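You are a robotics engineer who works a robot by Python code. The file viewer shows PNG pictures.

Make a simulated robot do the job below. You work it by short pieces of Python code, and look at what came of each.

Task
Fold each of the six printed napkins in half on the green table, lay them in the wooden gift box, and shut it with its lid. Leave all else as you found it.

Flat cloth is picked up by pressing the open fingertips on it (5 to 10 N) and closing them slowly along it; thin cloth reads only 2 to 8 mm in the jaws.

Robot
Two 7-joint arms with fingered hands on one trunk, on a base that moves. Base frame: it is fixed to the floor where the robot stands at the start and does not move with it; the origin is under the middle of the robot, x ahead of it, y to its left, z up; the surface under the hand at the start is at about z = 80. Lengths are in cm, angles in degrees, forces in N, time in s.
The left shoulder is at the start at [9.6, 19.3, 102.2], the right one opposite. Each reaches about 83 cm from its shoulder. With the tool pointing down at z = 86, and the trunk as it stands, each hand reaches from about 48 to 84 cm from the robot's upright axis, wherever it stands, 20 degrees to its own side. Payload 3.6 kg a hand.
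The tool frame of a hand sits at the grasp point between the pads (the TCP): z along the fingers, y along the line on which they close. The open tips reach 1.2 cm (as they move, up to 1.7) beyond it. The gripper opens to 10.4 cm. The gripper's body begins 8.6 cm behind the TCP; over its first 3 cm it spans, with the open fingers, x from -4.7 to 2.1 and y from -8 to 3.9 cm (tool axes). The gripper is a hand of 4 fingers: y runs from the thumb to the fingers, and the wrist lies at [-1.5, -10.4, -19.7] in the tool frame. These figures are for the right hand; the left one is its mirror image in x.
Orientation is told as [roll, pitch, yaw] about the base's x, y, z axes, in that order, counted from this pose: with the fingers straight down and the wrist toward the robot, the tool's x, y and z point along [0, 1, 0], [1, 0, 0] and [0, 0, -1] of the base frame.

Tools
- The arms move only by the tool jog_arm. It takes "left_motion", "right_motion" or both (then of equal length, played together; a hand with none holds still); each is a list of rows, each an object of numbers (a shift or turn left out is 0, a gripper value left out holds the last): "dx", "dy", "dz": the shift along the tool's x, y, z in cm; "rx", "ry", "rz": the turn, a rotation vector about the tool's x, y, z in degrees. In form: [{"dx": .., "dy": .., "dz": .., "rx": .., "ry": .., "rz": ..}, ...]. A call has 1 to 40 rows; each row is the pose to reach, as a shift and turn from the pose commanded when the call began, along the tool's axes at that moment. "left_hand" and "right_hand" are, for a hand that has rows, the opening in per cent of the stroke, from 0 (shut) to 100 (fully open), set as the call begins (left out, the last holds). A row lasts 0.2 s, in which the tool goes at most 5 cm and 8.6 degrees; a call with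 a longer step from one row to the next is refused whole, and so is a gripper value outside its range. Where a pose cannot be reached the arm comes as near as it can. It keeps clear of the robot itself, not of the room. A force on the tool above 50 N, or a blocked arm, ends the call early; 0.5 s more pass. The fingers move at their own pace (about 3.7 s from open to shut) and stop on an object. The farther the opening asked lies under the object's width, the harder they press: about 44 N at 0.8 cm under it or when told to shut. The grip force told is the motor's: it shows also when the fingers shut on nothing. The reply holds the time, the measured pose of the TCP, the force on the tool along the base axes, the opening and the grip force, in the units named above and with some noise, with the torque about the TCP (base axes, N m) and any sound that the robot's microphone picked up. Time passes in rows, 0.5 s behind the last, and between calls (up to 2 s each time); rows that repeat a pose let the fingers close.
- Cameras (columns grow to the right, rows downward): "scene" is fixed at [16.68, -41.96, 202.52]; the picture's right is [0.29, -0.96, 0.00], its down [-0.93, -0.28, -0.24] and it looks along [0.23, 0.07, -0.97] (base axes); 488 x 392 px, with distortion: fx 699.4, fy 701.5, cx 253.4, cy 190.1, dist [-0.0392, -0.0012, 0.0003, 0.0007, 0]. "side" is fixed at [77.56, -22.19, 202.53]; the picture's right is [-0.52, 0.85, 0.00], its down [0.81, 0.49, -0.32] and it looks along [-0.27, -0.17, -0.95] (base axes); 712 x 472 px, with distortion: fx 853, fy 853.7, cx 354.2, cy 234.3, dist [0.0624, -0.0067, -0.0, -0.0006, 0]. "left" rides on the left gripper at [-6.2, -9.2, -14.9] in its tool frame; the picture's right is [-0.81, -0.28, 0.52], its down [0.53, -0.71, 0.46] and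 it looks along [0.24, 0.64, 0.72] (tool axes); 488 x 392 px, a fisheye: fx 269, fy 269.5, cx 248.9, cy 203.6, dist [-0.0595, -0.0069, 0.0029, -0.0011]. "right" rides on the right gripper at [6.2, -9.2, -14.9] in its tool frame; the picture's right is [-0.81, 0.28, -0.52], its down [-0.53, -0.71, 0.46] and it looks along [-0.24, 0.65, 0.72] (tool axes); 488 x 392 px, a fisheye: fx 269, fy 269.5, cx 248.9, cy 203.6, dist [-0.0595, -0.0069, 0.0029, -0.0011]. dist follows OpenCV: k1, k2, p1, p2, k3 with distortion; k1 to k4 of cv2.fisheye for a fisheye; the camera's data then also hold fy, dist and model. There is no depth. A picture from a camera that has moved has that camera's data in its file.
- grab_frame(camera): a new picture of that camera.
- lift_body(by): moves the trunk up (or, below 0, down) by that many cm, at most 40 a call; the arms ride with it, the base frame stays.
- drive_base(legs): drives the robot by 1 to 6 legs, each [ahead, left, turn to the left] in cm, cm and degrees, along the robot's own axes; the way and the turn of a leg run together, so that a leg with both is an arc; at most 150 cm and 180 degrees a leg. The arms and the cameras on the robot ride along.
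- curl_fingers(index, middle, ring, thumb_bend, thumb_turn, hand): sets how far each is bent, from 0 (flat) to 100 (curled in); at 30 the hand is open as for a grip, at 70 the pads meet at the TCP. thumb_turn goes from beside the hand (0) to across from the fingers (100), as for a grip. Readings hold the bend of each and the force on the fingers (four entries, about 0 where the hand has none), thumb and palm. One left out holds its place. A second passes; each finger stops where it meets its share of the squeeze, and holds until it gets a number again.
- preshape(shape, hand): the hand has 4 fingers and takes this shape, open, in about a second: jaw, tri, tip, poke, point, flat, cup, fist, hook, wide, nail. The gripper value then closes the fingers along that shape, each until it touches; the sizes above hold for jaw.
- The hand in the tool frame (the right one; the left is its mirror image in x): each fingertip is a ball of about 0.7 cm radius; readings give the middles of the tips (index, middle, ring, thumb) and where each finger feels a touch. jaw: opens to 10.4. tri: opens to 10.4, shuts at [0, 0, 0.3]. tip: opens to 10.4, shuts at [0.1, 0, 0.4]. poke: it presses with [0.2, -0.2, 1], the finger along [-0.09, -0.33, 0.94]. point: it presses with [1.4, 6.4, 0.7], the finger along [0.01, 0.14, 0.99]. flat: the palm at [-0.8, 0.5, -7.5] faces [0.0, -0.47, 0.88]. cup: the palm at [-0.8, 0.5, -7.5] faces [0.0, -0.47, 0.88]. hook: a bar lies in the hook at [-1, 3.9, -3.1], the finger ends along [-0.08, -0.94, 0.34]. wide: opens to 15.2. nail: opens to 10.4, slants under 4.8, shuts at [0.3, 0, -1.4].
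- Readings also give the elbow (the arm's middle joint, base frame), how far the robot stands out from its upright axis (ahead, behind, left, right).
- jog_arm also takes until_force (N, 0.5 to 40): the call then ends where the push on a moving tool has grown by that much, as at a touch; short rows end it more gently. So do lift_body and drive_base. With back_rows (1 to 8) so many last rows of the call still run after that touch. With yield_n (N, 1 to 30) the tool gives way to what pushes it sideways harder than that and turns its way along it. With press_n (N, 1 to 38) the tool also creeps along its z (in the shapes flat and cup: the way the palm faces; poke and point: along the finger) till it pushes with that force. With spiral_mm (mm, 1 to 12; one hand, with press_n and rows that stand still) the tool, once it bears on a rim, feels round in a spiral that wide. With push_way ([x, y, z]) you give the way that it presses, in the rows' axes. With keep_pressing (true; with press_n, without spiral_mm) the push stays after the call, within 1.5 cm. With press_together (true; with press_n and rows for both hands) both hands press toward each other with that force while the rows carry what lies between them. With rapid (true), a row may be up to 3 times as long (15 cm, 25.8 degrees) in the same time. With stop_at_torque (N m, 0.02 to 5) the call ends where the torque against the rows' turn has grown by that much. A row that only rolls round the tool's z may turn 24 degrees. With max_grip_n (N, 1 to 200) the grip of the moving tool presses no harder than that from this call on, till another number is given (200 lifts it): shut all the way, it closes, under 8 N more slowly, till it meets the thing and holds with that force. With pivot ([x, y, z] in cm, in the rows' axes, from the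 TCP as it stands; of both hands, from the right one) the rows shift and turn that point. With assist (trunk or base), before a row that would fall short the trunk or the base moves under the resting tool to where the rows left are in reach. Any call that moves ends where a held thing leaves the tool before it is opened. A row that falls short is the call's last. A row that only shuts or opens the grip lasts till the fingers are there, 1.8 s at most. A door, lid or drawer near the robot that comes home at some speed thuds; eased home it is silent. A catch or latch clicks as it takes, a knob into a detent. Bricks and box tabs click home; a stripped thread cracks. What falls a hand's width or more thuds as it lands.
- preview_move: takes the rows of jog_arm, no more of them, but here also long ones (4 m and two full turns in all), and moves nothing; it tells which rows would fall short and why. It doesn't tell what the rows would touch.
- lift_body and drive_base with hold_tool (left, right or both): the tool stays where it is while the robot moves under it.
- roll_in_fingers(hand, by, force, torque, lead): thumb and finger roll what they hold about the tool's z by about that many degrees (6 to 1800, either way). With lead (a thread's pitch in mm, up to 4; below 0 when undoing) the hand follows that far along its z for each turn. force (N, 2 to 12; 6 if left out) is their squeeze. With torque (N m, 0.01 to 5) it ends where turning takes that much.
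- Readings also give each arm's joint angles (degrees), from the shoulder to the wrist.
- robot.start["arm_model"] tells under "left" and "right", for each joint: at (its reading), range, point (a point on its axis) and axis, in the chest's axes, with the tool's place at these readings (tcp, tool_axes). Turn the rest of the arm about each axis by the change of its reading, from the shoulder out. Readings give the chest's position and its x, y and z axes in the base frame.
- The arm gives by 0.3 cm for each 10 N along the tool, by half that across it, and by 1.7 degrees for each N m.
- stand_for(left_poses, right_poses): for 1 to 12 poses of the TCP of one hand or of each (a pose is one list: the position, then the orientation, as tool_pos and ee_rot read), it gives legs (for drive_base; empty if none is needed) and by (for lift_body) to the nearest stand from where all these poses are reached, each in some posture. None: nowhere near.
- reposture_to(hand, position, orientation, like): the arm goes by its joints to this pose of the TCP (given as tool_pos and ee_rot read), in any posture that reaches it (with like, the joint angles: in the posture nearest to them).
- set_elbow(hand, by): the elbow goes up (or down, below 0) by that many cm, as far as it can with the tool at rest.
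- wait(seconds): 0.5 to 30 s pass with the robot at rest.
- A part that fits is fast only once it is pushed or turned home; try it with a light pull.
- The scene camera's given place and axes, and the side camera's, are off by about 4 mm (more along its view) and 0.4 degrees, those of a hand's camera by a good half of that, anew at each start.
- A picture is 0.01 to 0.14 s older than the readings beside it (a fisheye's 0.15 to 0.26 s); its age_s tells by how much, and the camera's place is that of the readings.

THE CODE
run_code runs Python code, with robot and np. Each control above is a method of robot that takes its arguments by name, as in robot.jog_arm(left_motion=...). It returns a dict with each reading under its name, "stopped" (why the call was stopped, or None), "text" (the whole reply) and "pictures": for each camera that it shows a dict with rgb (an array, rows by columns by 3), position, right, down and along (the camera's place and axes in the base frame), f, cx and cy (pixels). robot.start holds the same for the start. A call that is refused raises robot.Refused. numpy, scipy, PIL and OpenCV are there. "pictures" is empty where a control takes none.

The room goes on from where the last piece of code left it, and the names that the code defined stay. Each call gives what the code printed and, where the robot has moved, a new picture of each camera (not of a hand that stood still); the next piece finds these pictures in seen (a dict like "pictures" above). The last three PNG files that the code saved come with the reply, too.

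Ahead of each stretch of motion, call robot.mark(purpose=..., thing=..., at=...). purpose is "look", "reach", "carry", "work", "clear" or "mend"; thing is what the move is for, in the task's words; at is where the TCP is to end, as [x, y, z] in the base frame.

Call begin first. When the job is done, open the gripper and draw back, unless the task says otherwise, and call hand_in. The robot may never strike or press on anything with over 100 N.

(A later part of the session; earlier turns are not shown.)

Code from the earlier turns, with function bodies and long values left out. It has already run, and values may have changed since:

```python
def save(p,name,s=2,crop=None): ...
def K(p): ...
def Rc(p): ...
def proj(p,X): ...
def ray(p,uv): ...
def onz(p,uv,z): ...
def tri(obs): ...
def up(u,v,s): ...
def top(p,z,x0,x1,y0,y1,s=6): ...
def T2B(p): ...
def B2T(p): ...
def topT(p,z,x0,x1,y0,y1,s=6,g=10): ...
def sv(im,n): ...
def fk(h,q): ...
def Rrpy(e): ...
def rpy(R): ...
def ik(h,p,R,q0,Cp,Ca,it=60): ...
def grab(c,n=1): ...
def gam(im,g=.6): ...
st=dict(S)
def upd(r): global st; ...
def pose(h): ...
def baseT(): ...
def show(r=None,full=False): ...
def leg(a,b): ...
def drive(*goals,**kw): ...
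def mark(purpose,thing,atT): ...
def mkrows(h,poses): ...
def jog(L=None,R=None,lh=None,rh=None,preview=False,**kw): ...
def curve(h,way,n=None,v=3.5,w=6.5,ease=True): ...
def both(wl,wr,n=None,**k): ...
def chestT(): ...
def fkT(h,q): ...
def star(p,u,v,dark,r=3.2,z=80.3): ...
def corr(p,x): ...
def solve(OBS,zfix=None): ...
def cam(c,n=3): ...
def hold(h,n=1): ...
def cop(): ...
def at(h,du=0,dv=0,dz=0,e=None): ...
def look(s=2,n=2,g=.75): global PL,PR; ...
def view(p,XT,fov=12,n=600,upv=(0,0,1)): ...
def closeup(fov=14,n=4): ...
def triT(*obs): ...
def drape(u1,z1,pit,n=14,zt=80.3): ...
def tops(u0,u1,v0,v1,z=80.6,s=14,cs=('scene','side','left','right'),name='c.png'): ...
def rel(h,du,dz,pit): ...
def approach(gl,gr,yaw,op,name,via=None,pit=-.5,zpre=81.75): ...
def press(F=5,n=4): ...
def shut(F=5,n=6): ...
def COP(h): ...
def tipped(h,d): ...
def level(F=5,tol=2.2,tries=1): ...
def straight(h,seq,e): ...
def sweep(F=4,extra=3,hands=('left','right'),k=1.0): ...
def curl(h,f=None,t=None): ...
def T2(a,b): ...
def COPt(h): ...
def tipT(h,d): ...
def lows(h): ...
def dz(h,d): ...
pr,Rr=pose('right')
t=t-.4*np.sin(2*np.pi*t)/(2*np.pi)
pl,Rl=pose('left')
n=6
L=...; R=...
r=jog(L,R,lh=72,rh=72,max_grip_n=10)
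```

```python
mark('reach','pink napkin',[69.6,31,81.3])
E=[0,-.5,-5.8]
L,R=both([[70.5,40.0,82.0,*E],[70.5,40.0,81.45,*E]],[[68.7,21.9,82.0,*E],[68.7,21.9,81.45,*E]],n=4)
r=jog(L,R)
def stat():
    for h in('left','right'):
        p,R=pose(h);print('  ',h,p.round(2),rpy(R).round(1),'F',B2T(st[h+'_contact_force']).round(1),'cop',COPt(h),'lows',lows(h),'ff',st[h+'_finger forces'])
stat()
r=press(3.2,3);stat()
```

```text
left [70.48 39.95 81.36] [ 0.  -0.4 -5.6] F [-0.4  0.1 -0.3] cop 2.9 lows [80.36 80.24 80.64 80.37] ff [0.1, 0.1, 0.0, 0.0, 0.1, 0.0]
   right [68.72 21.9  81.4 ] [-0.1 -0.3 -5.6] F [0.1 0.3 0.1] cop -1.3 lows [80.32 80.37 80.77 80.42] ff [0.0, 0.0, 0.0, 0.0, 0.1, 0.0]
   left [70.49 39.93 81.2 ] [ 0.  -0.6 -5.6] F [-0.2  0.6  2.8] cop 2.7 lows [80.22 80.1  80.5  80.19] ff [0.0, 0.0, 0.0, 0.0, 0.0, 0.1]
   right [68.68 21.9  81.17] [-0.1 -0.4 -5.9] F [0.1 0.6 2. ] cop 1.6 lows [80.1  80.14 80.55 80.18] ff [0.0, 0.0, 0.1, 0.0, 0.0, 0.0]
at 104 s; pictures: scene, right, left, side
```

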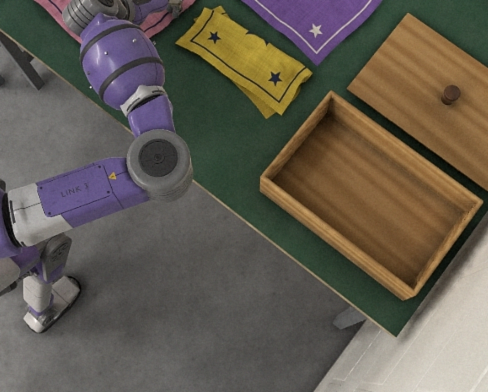

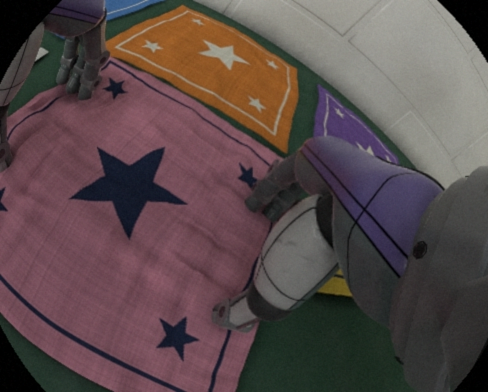

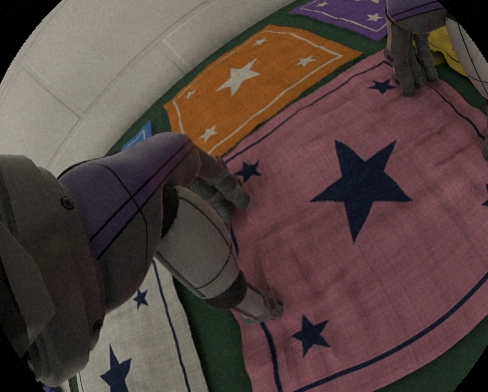

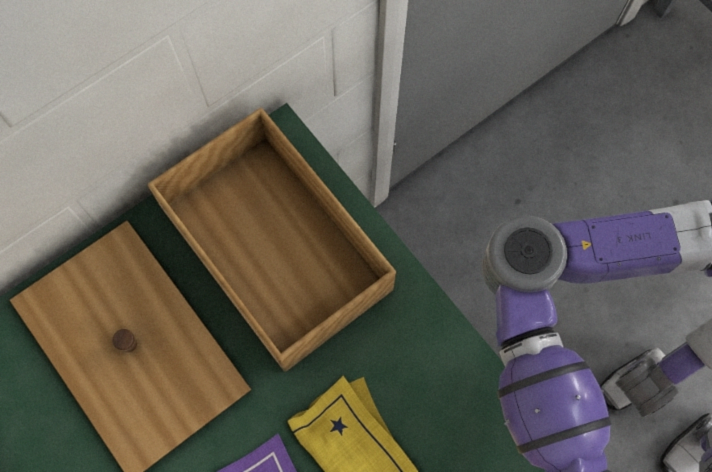

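```python
mark('work','pink napkin',[69.6,31,81.2])
r=jog([tipT('left',-.05)]*9,[tipT('right',-.25)]*9,lh=0,rh=0,press_n=3.2,max_grip_n=10);show(full=True);print(r.get('left_mean force'),r.get('right_mean force'))
closeup();tops(53,85,13,47,z=80.3,s=17,cs=('scene','left','right'))
```

```text
t 106.6 stopped: None base [ 9.2 31.7  0.5] chest [ 16.9  31.6 103.6] out [67.0, 29.0, 42.0, 42.0]
  left [70.39 39.96 81.26] [-0.1 -0.5 -5.6] F [-1.8 -0.1  5.7] open 3.22 grip 0.1 elb [ 45.  67. 100.] q [122  37 -87 102  53 -73  64]
     tips [[-0.58, 2.19, 0.41], [1.05, 2.05, 0.34], [2.75, 1.24, 0.0], [-0.06, -2.73, 0.32]] ff [0.0, 0.1, 0.0, 0.1, 2.3, 0.0] bend [59.0, 60.0, 66.0, 56.0, 100.0]
  right [68.6  21.92 81.27] [-0.1 -0.6 -5.8] F [1.4 0.2 3.9] open 2.61 grip 0.0 elb [ 45.  -4. 101.] q [124  38 -90 107  51 -81  79]
     tips [[0.6, 1.77, 0.5], [-1.01, 1.52, 0.42], [-2.66, 1.23, 0.02], [-0.01, -2.66, 0.29]] ff [0.0, 0.1, 0.0, 0.1, 0.1, 0.0] bend [61.0, 63.0, 66.0, 56.0, 100.0]
  > left_touch: [-, -, -, [-0.43, -3.07, 1.24]]
[0.6, 0.07, 3.62] [-0.34, 0.34, 3.73]
at 108 s; pictures: scene, right, left, side, a.png, b.png, c.png
```

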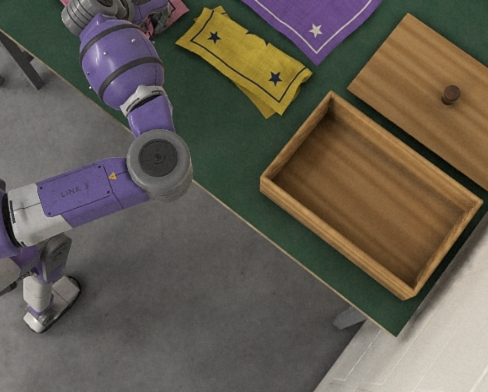

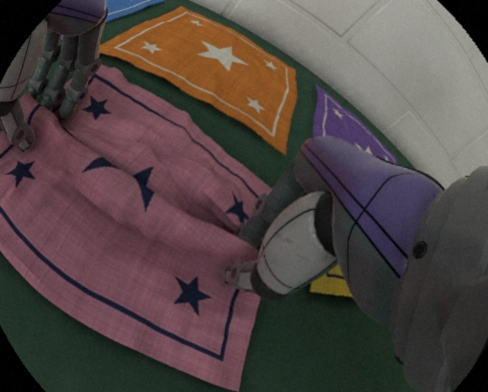

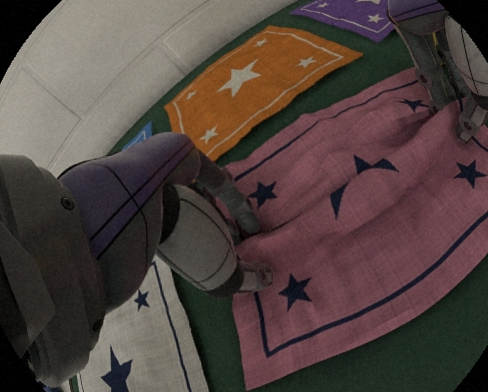

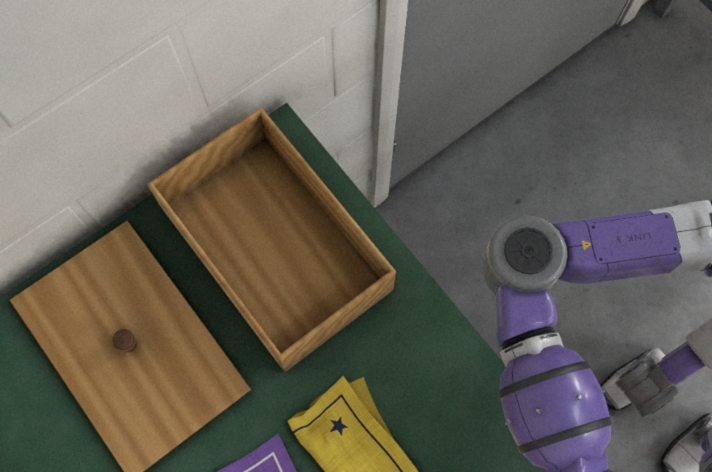

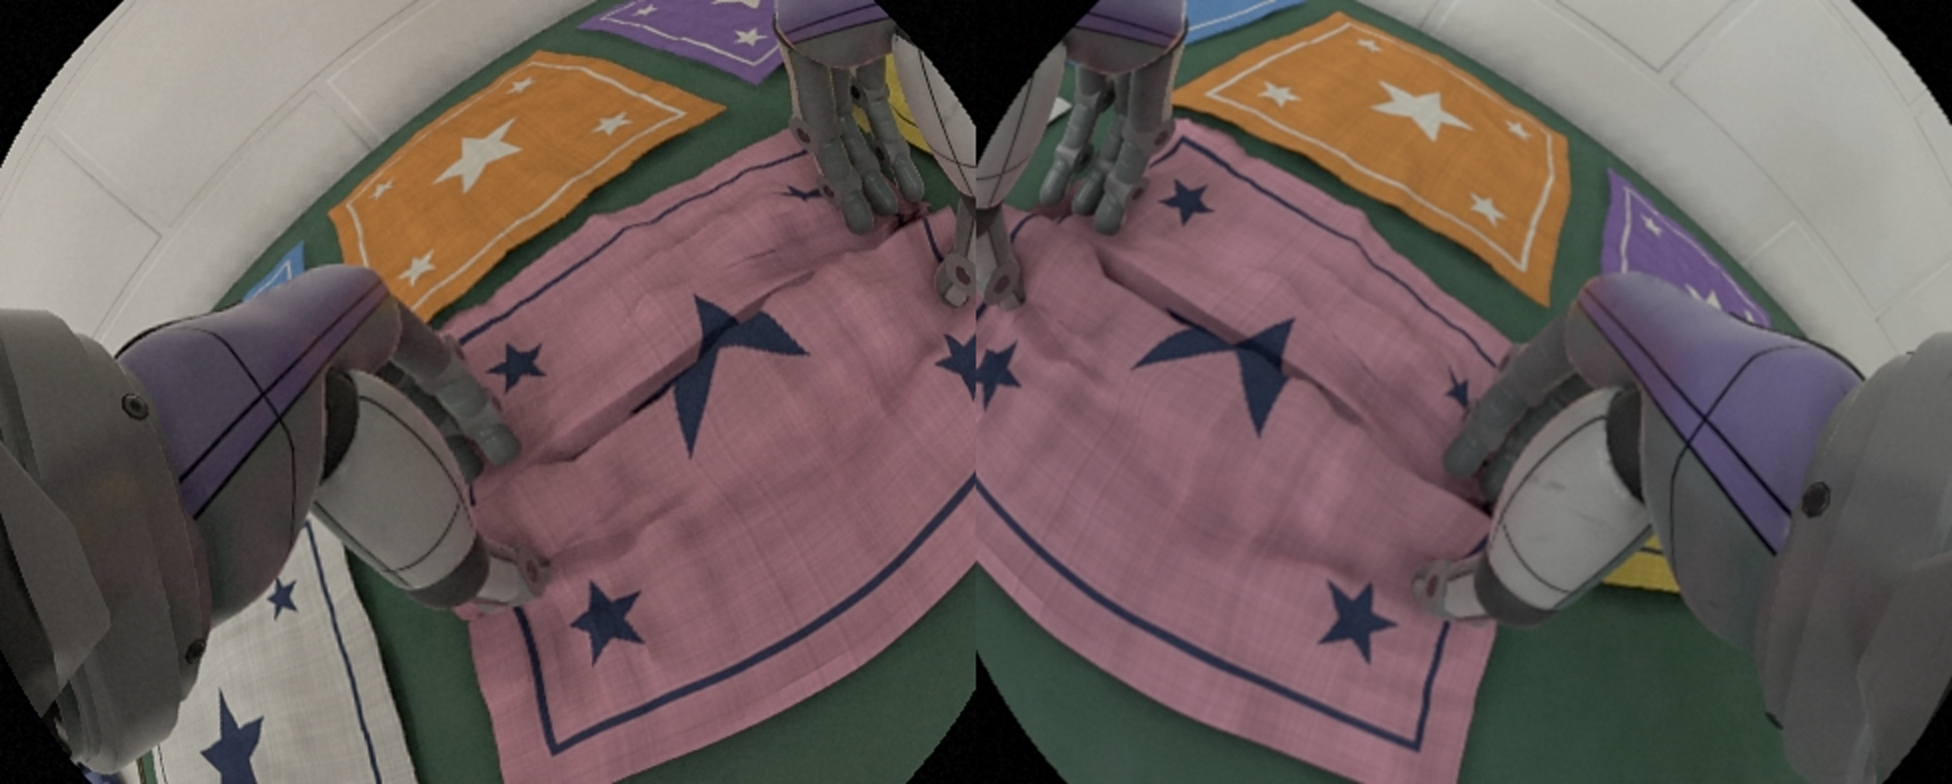

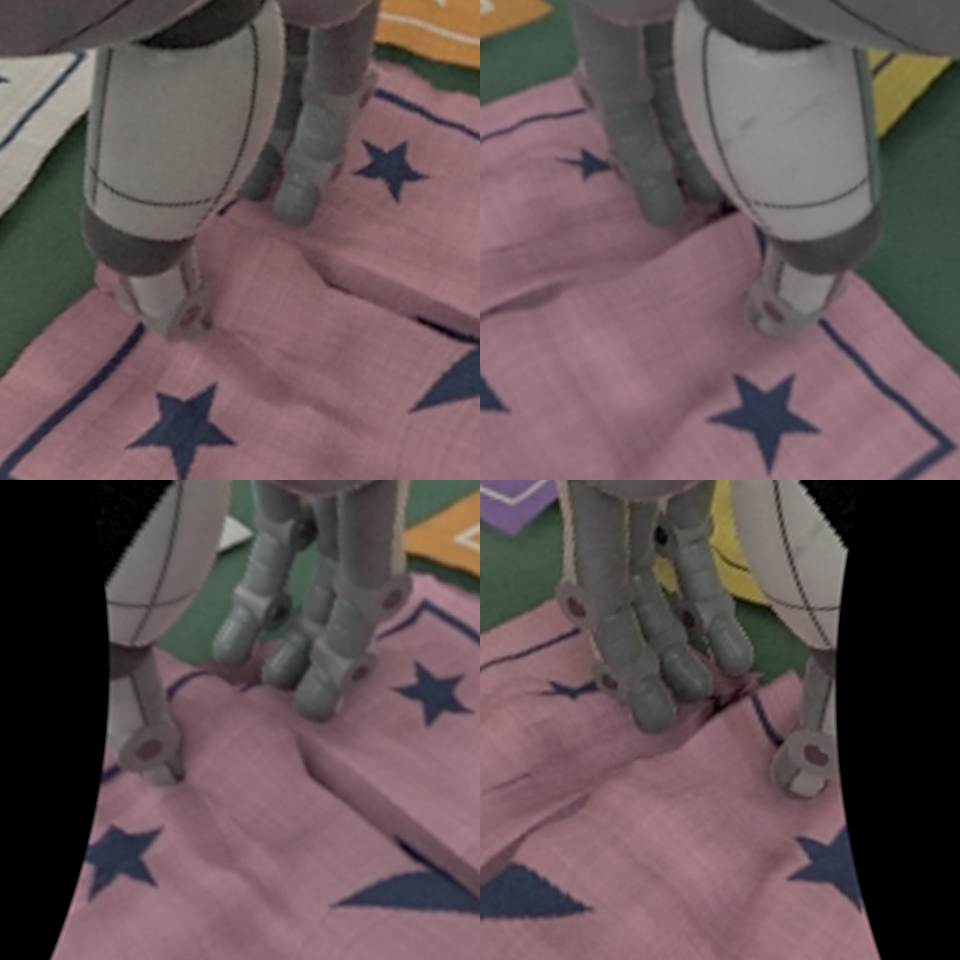

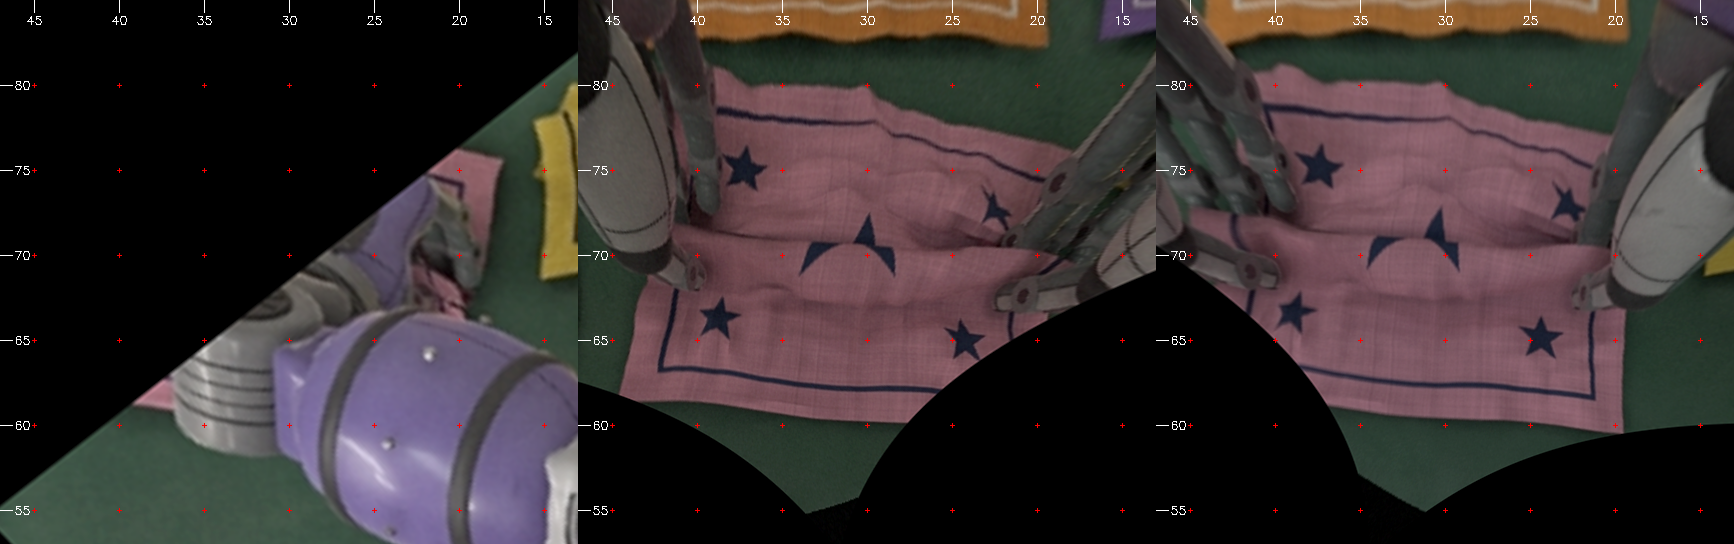

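```python
r=jog([dz('left',.1)]*4,[dz('right',.08)]*4,lh=0,rh=0,max_grip_n=10);show(full=True)
closeup();tops(53,85,13,47,z=80.3,s=17,cs=('scene','left','right'))
```

```text
t 109.6 stopped: None base [ 9.3 31.7  0.5] chest [ 17.   31.6 103.6] out [66.0, 29.0, 42.0, 42.0]
  left [70.51 40.02 81.28] [ 0.  -0.6 -5.6] F [1.1 0.7 3.2] open 0.67 grip 10.3 elb [ 45.  67. 100.] q [122  37 -87 102  53 -73  64]
     tips [[-0.63, 1.3, 0.35], [1.03, 0.2, 0.35], [2.68, 0.22, 0.04], [-0.09, -0.87, 0.07]] ff [0.1, 0.1, 0.0, 0.0, 0.0, 0.0] bend [67.0, 71.0, 71.0, 66.0, 100.0]
  right [68.75 21.91 81.31] [-0.1 -0.7 -5.8] F [0.1 1.  2.7] open 0.0 grip 10.4 elb [ 45.  -4. 101.] q [124  38 -90 107  51 -81  78]
     tips [[0.55, 0.1, 0.43], [-1.07, 0.0, 0.36], [-2.7, -0.04, 0.1], [0.06, -1.24, 0.31]] ff [0.1, 0.0, 0.1, 0.1, 0.1, 0.1] bend [71.0, 72.0, 72.0, 66.0, 100.0]
at 110 s; pictures: scene, left, side, a.png, b.png, c.png
```

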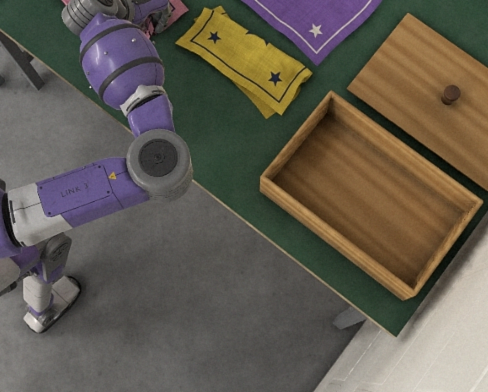

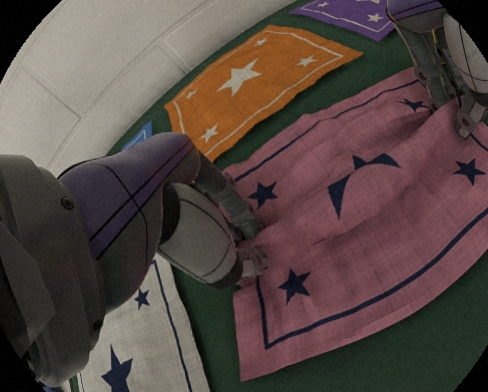

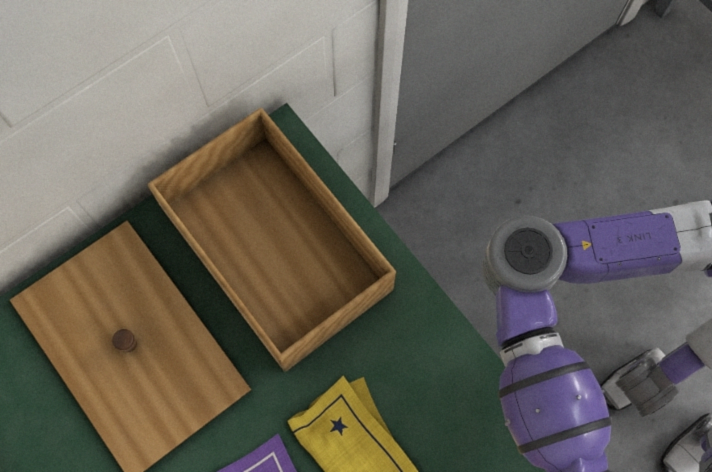

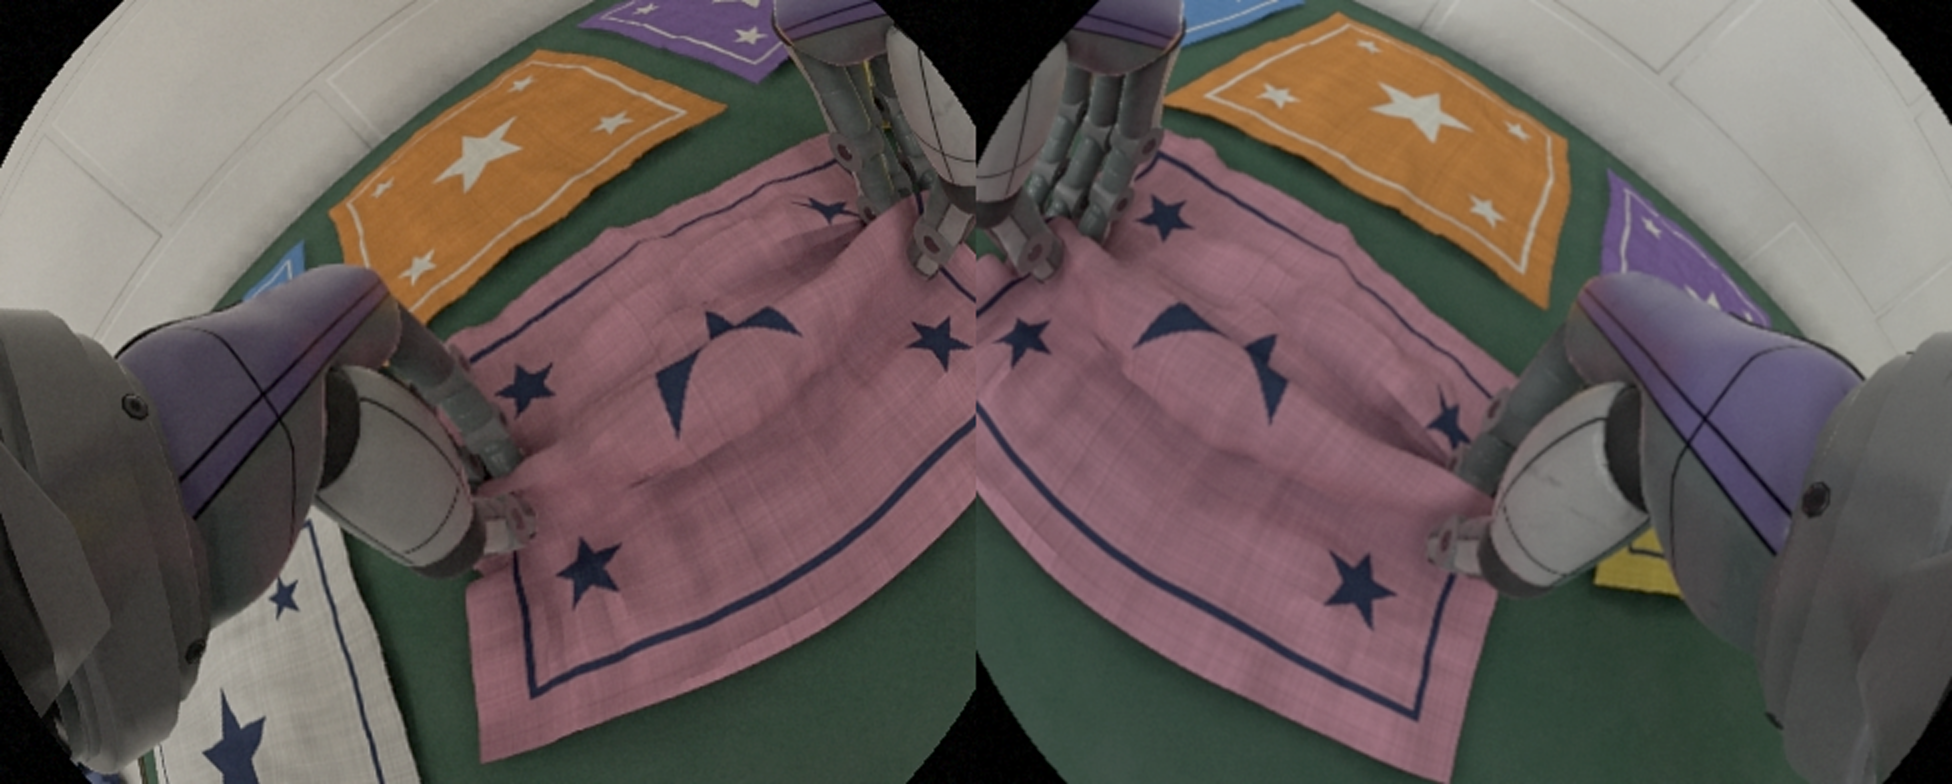

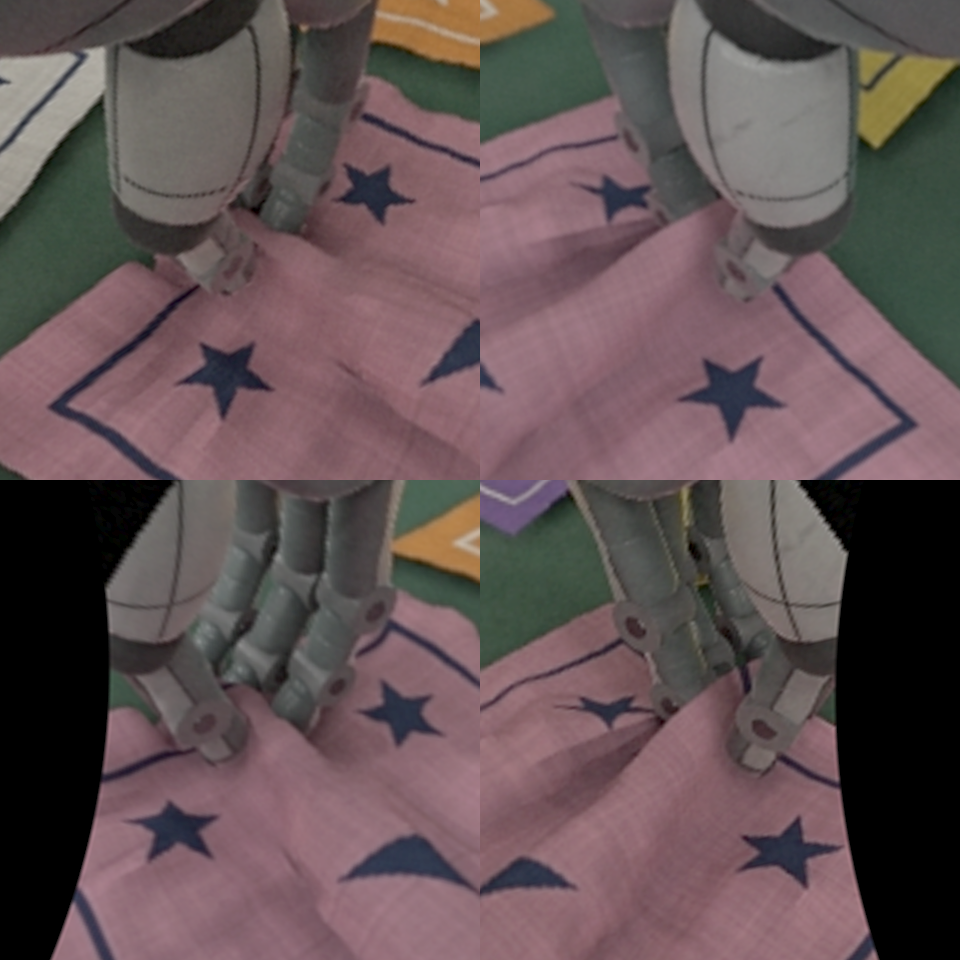

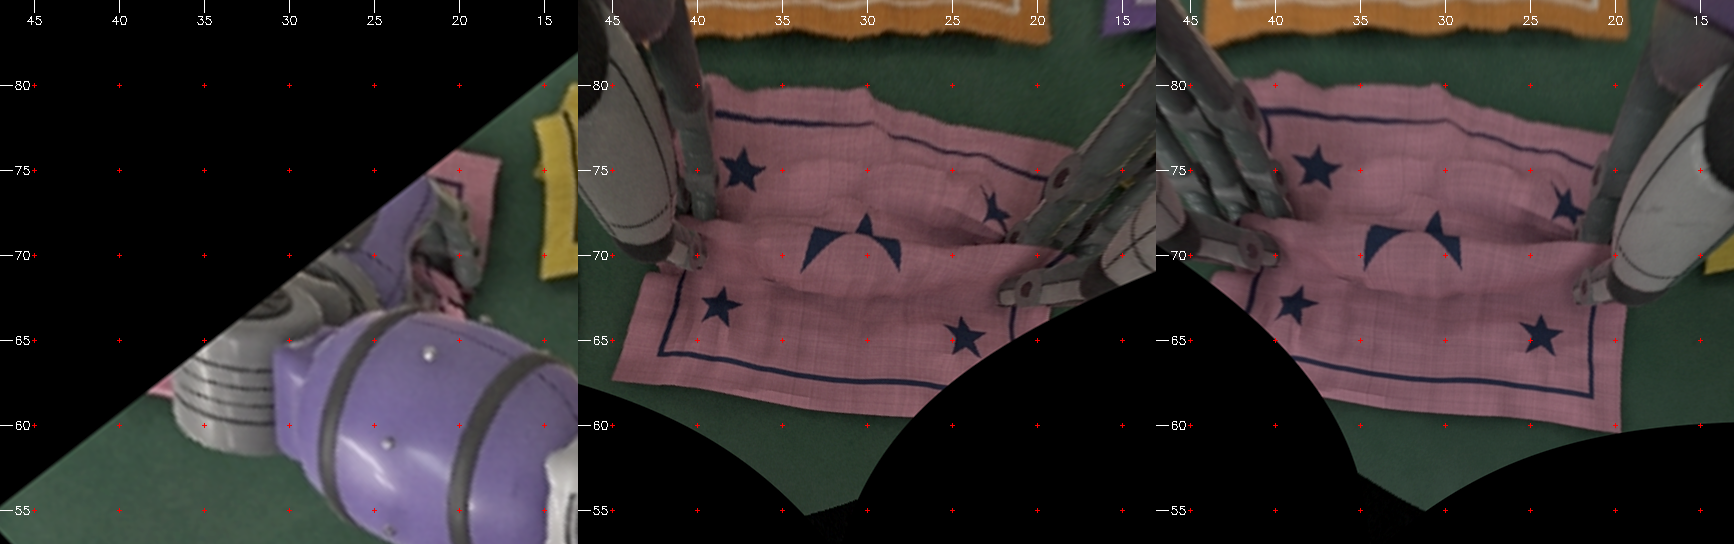

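```python
def lift(u,v,z,name,half=None,n=9,yaw=0):
    pl,Rl=pose('left');pr,Rr=pose('right');half=half or np.linalg.norm(pl-pr)/2+.1
    mark('work',name,[u,v,z])
    e=rpy(Rl)
    L,R=both([[*(pl+[0,0,2]),*e],[u,v+half,z,0,0,yaw]],[[*(pr+[0,0,2]),*e],[u,v-half,z,0,0,yaw]],n=n)
    return jog(L,R)
lift(63,31.3,93,'pink napkin',n=10);show(full=True)
look(n=2)
sv(gam(np.hstack([view(PL,[63,31.3,87],36,800),view(PR,[63,31.3,87],36,800)]),.7),'b.png')
```

```text
t 112.1 stopped: None base [ 9.3 31.7  0.5] chest [ 17.1  31.6 103.5] out [58.0, 29.0, 44.0, 45.0]
  left [62.98 40.53 92.89] [ 0.2  0.4 -0.3] F [-0.4 -0.  -0.4] open 0.55 grip 10.1 elb [ 44.  69. 106.] q [134  40 -79 116  67 -92  73]
     tips [[-0.63, 0.97, 0.21], [1.07, 0.17, 0.4], [2.68, 0.22, 0.04], [-0.21, -0.54, 0.09]] ff [0.0, 0.1, 0.0, 0.0, 0.0, 0.1] bend [70.0, 71.0, 71.0, 67.0, 100.0]
  right [62.99 22.05 92.82] [ 0.  -0.2 -0.1] F [ 0.3  0.3 -0.2] open 0.0 grip 10.2 elb [ 44.  -6. 107.] q [135  42 -80 118  67 -91  74]
     tips [[0.55, 0.1, 0.43], [-1.1, -0.07, 0.37], [-2.7, -0.04, 0.1], [0.06, -1.24, 0.31]] ff [0.0, 0.0, 0.1, 0.0, 0.1, 0.1] bend [71.0, 72.0, 72.0, 66.0, 100.0]
at 112 s; pictures: scene, right, left, side, a.png, b.png
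```

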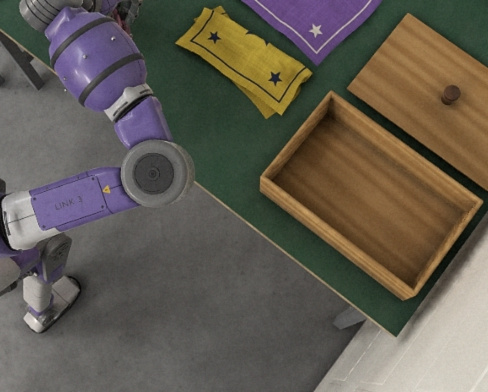

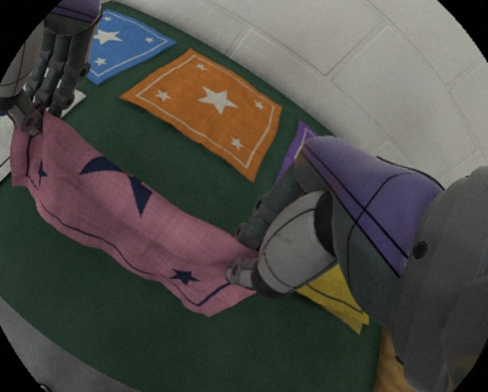

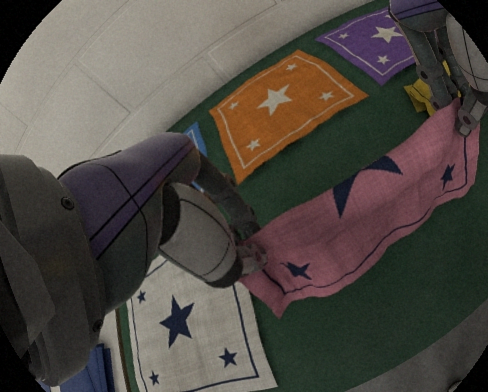

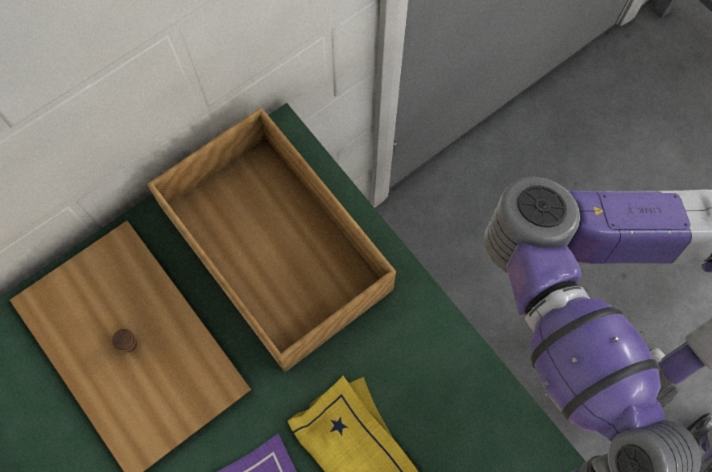

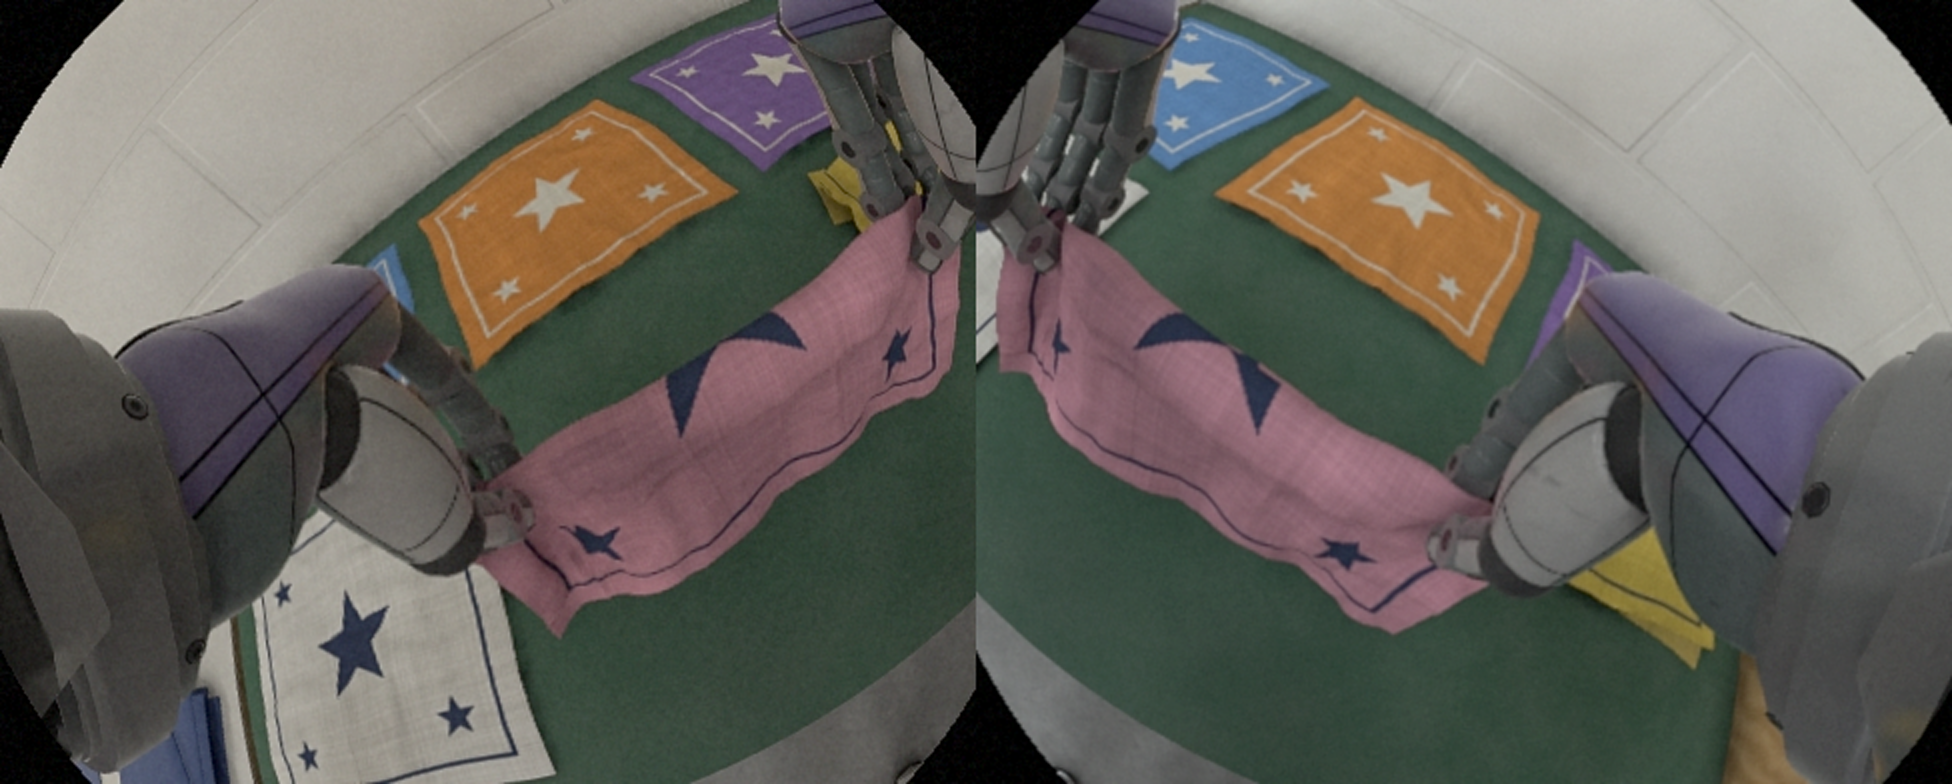

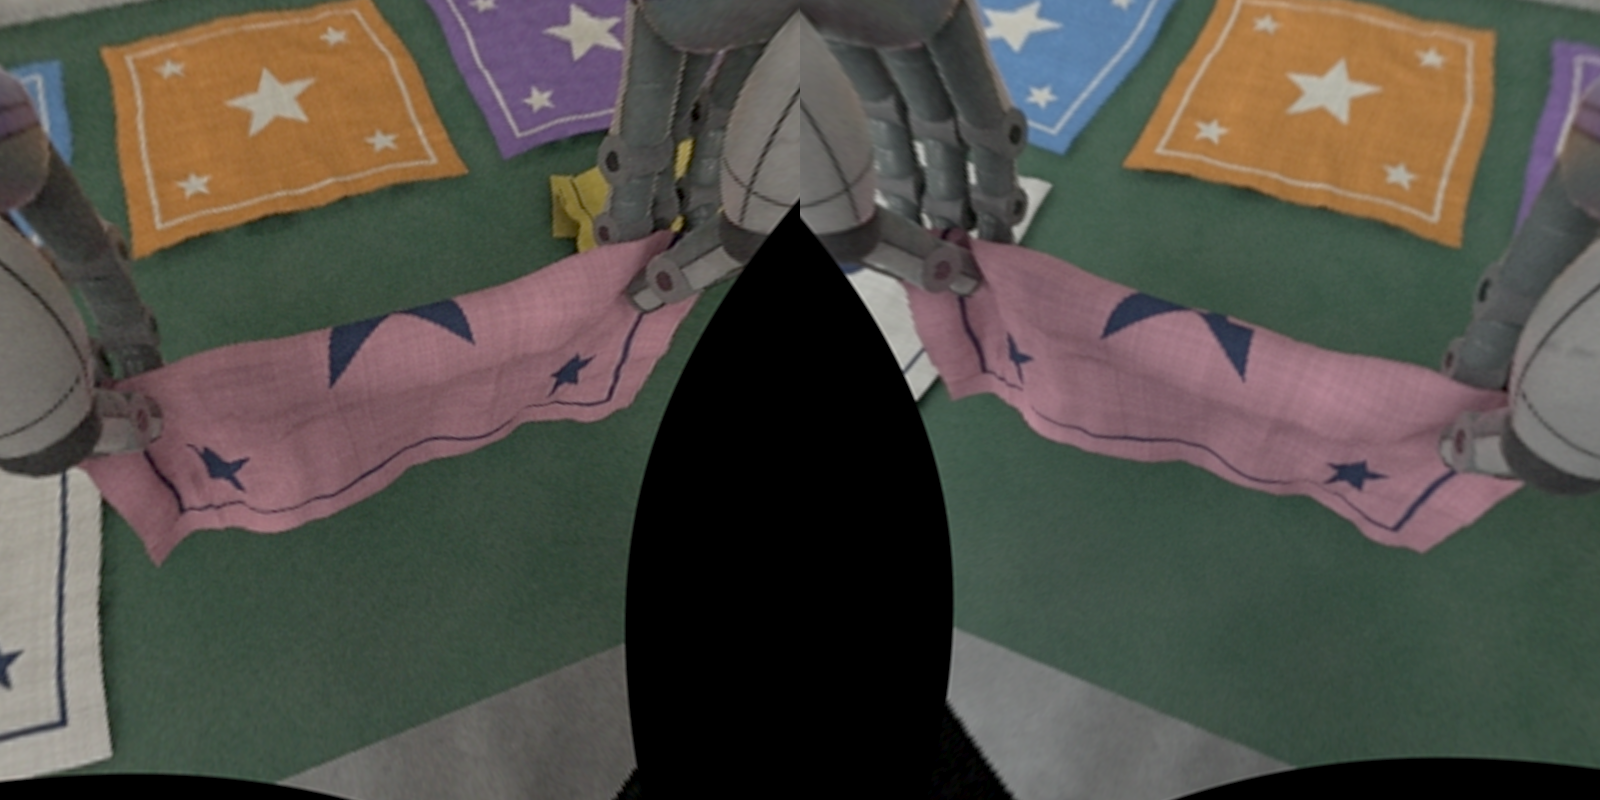

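```python
def lay(u1,name,z1=82.3,pit=18,n=12,op=55,back=1.2,upz=7.5):
    v=(pose('left')[0][1]+pose('right')[0][1])/2
    mark('work',name,[u1,v,z1])
    L,R=drape(u1,z1,pit,n=n);r=jog(L,R)
    if r['stopped']: print(r['stopped']);return r
    mark('clear',name,[u1+back,v,z1+upz])
    seq=[(.1,0,17),(.5,.1,15),(1,.2,12),(1.5,.3,9),(2,.5,6),(2.4,.8,4),(2.7,1.4,2),(2.7,3,0),((2.7+back)/2,upz*.72,0),(back,upz,0)]
    return jog([rel('left',*s) for s in seq],[rel('right',*s) for s in seq],lh=op,rh=op,max_grip_n=10)
lay(73.5,'pink napkin',back=-1,op=72);show()
look(n=3);tops(55,87,14,48,z=80.6,s=17,cs=('scene','left','right'))
```

```text
t 117.5 stopped: None base [ 9.3 31.7  0.5] chest [ 17.1  31.6 103.6] out [71.0, 29.0, 41.0, 42.0]
  left [72.61 40.49 89.83] [ 0.1  0.4 -0.2] F [-0.3  0.7 -0.3] open 7.45 grip 0.1 elb [ 46.  66. 105.] q [131  33 -83  94  62 -81  61]
  right [72.45 22.05 89.8 ] [ 0.  -0.2 -0.1] F [-0.   0.4  0.1] open 7.57 grip 0.1 elb [ 46.  -3. 105.] q [132  35 -84  96  63 -80  62]
at 118 s; pictures: scene, right, left, side, a.png, c.png
```

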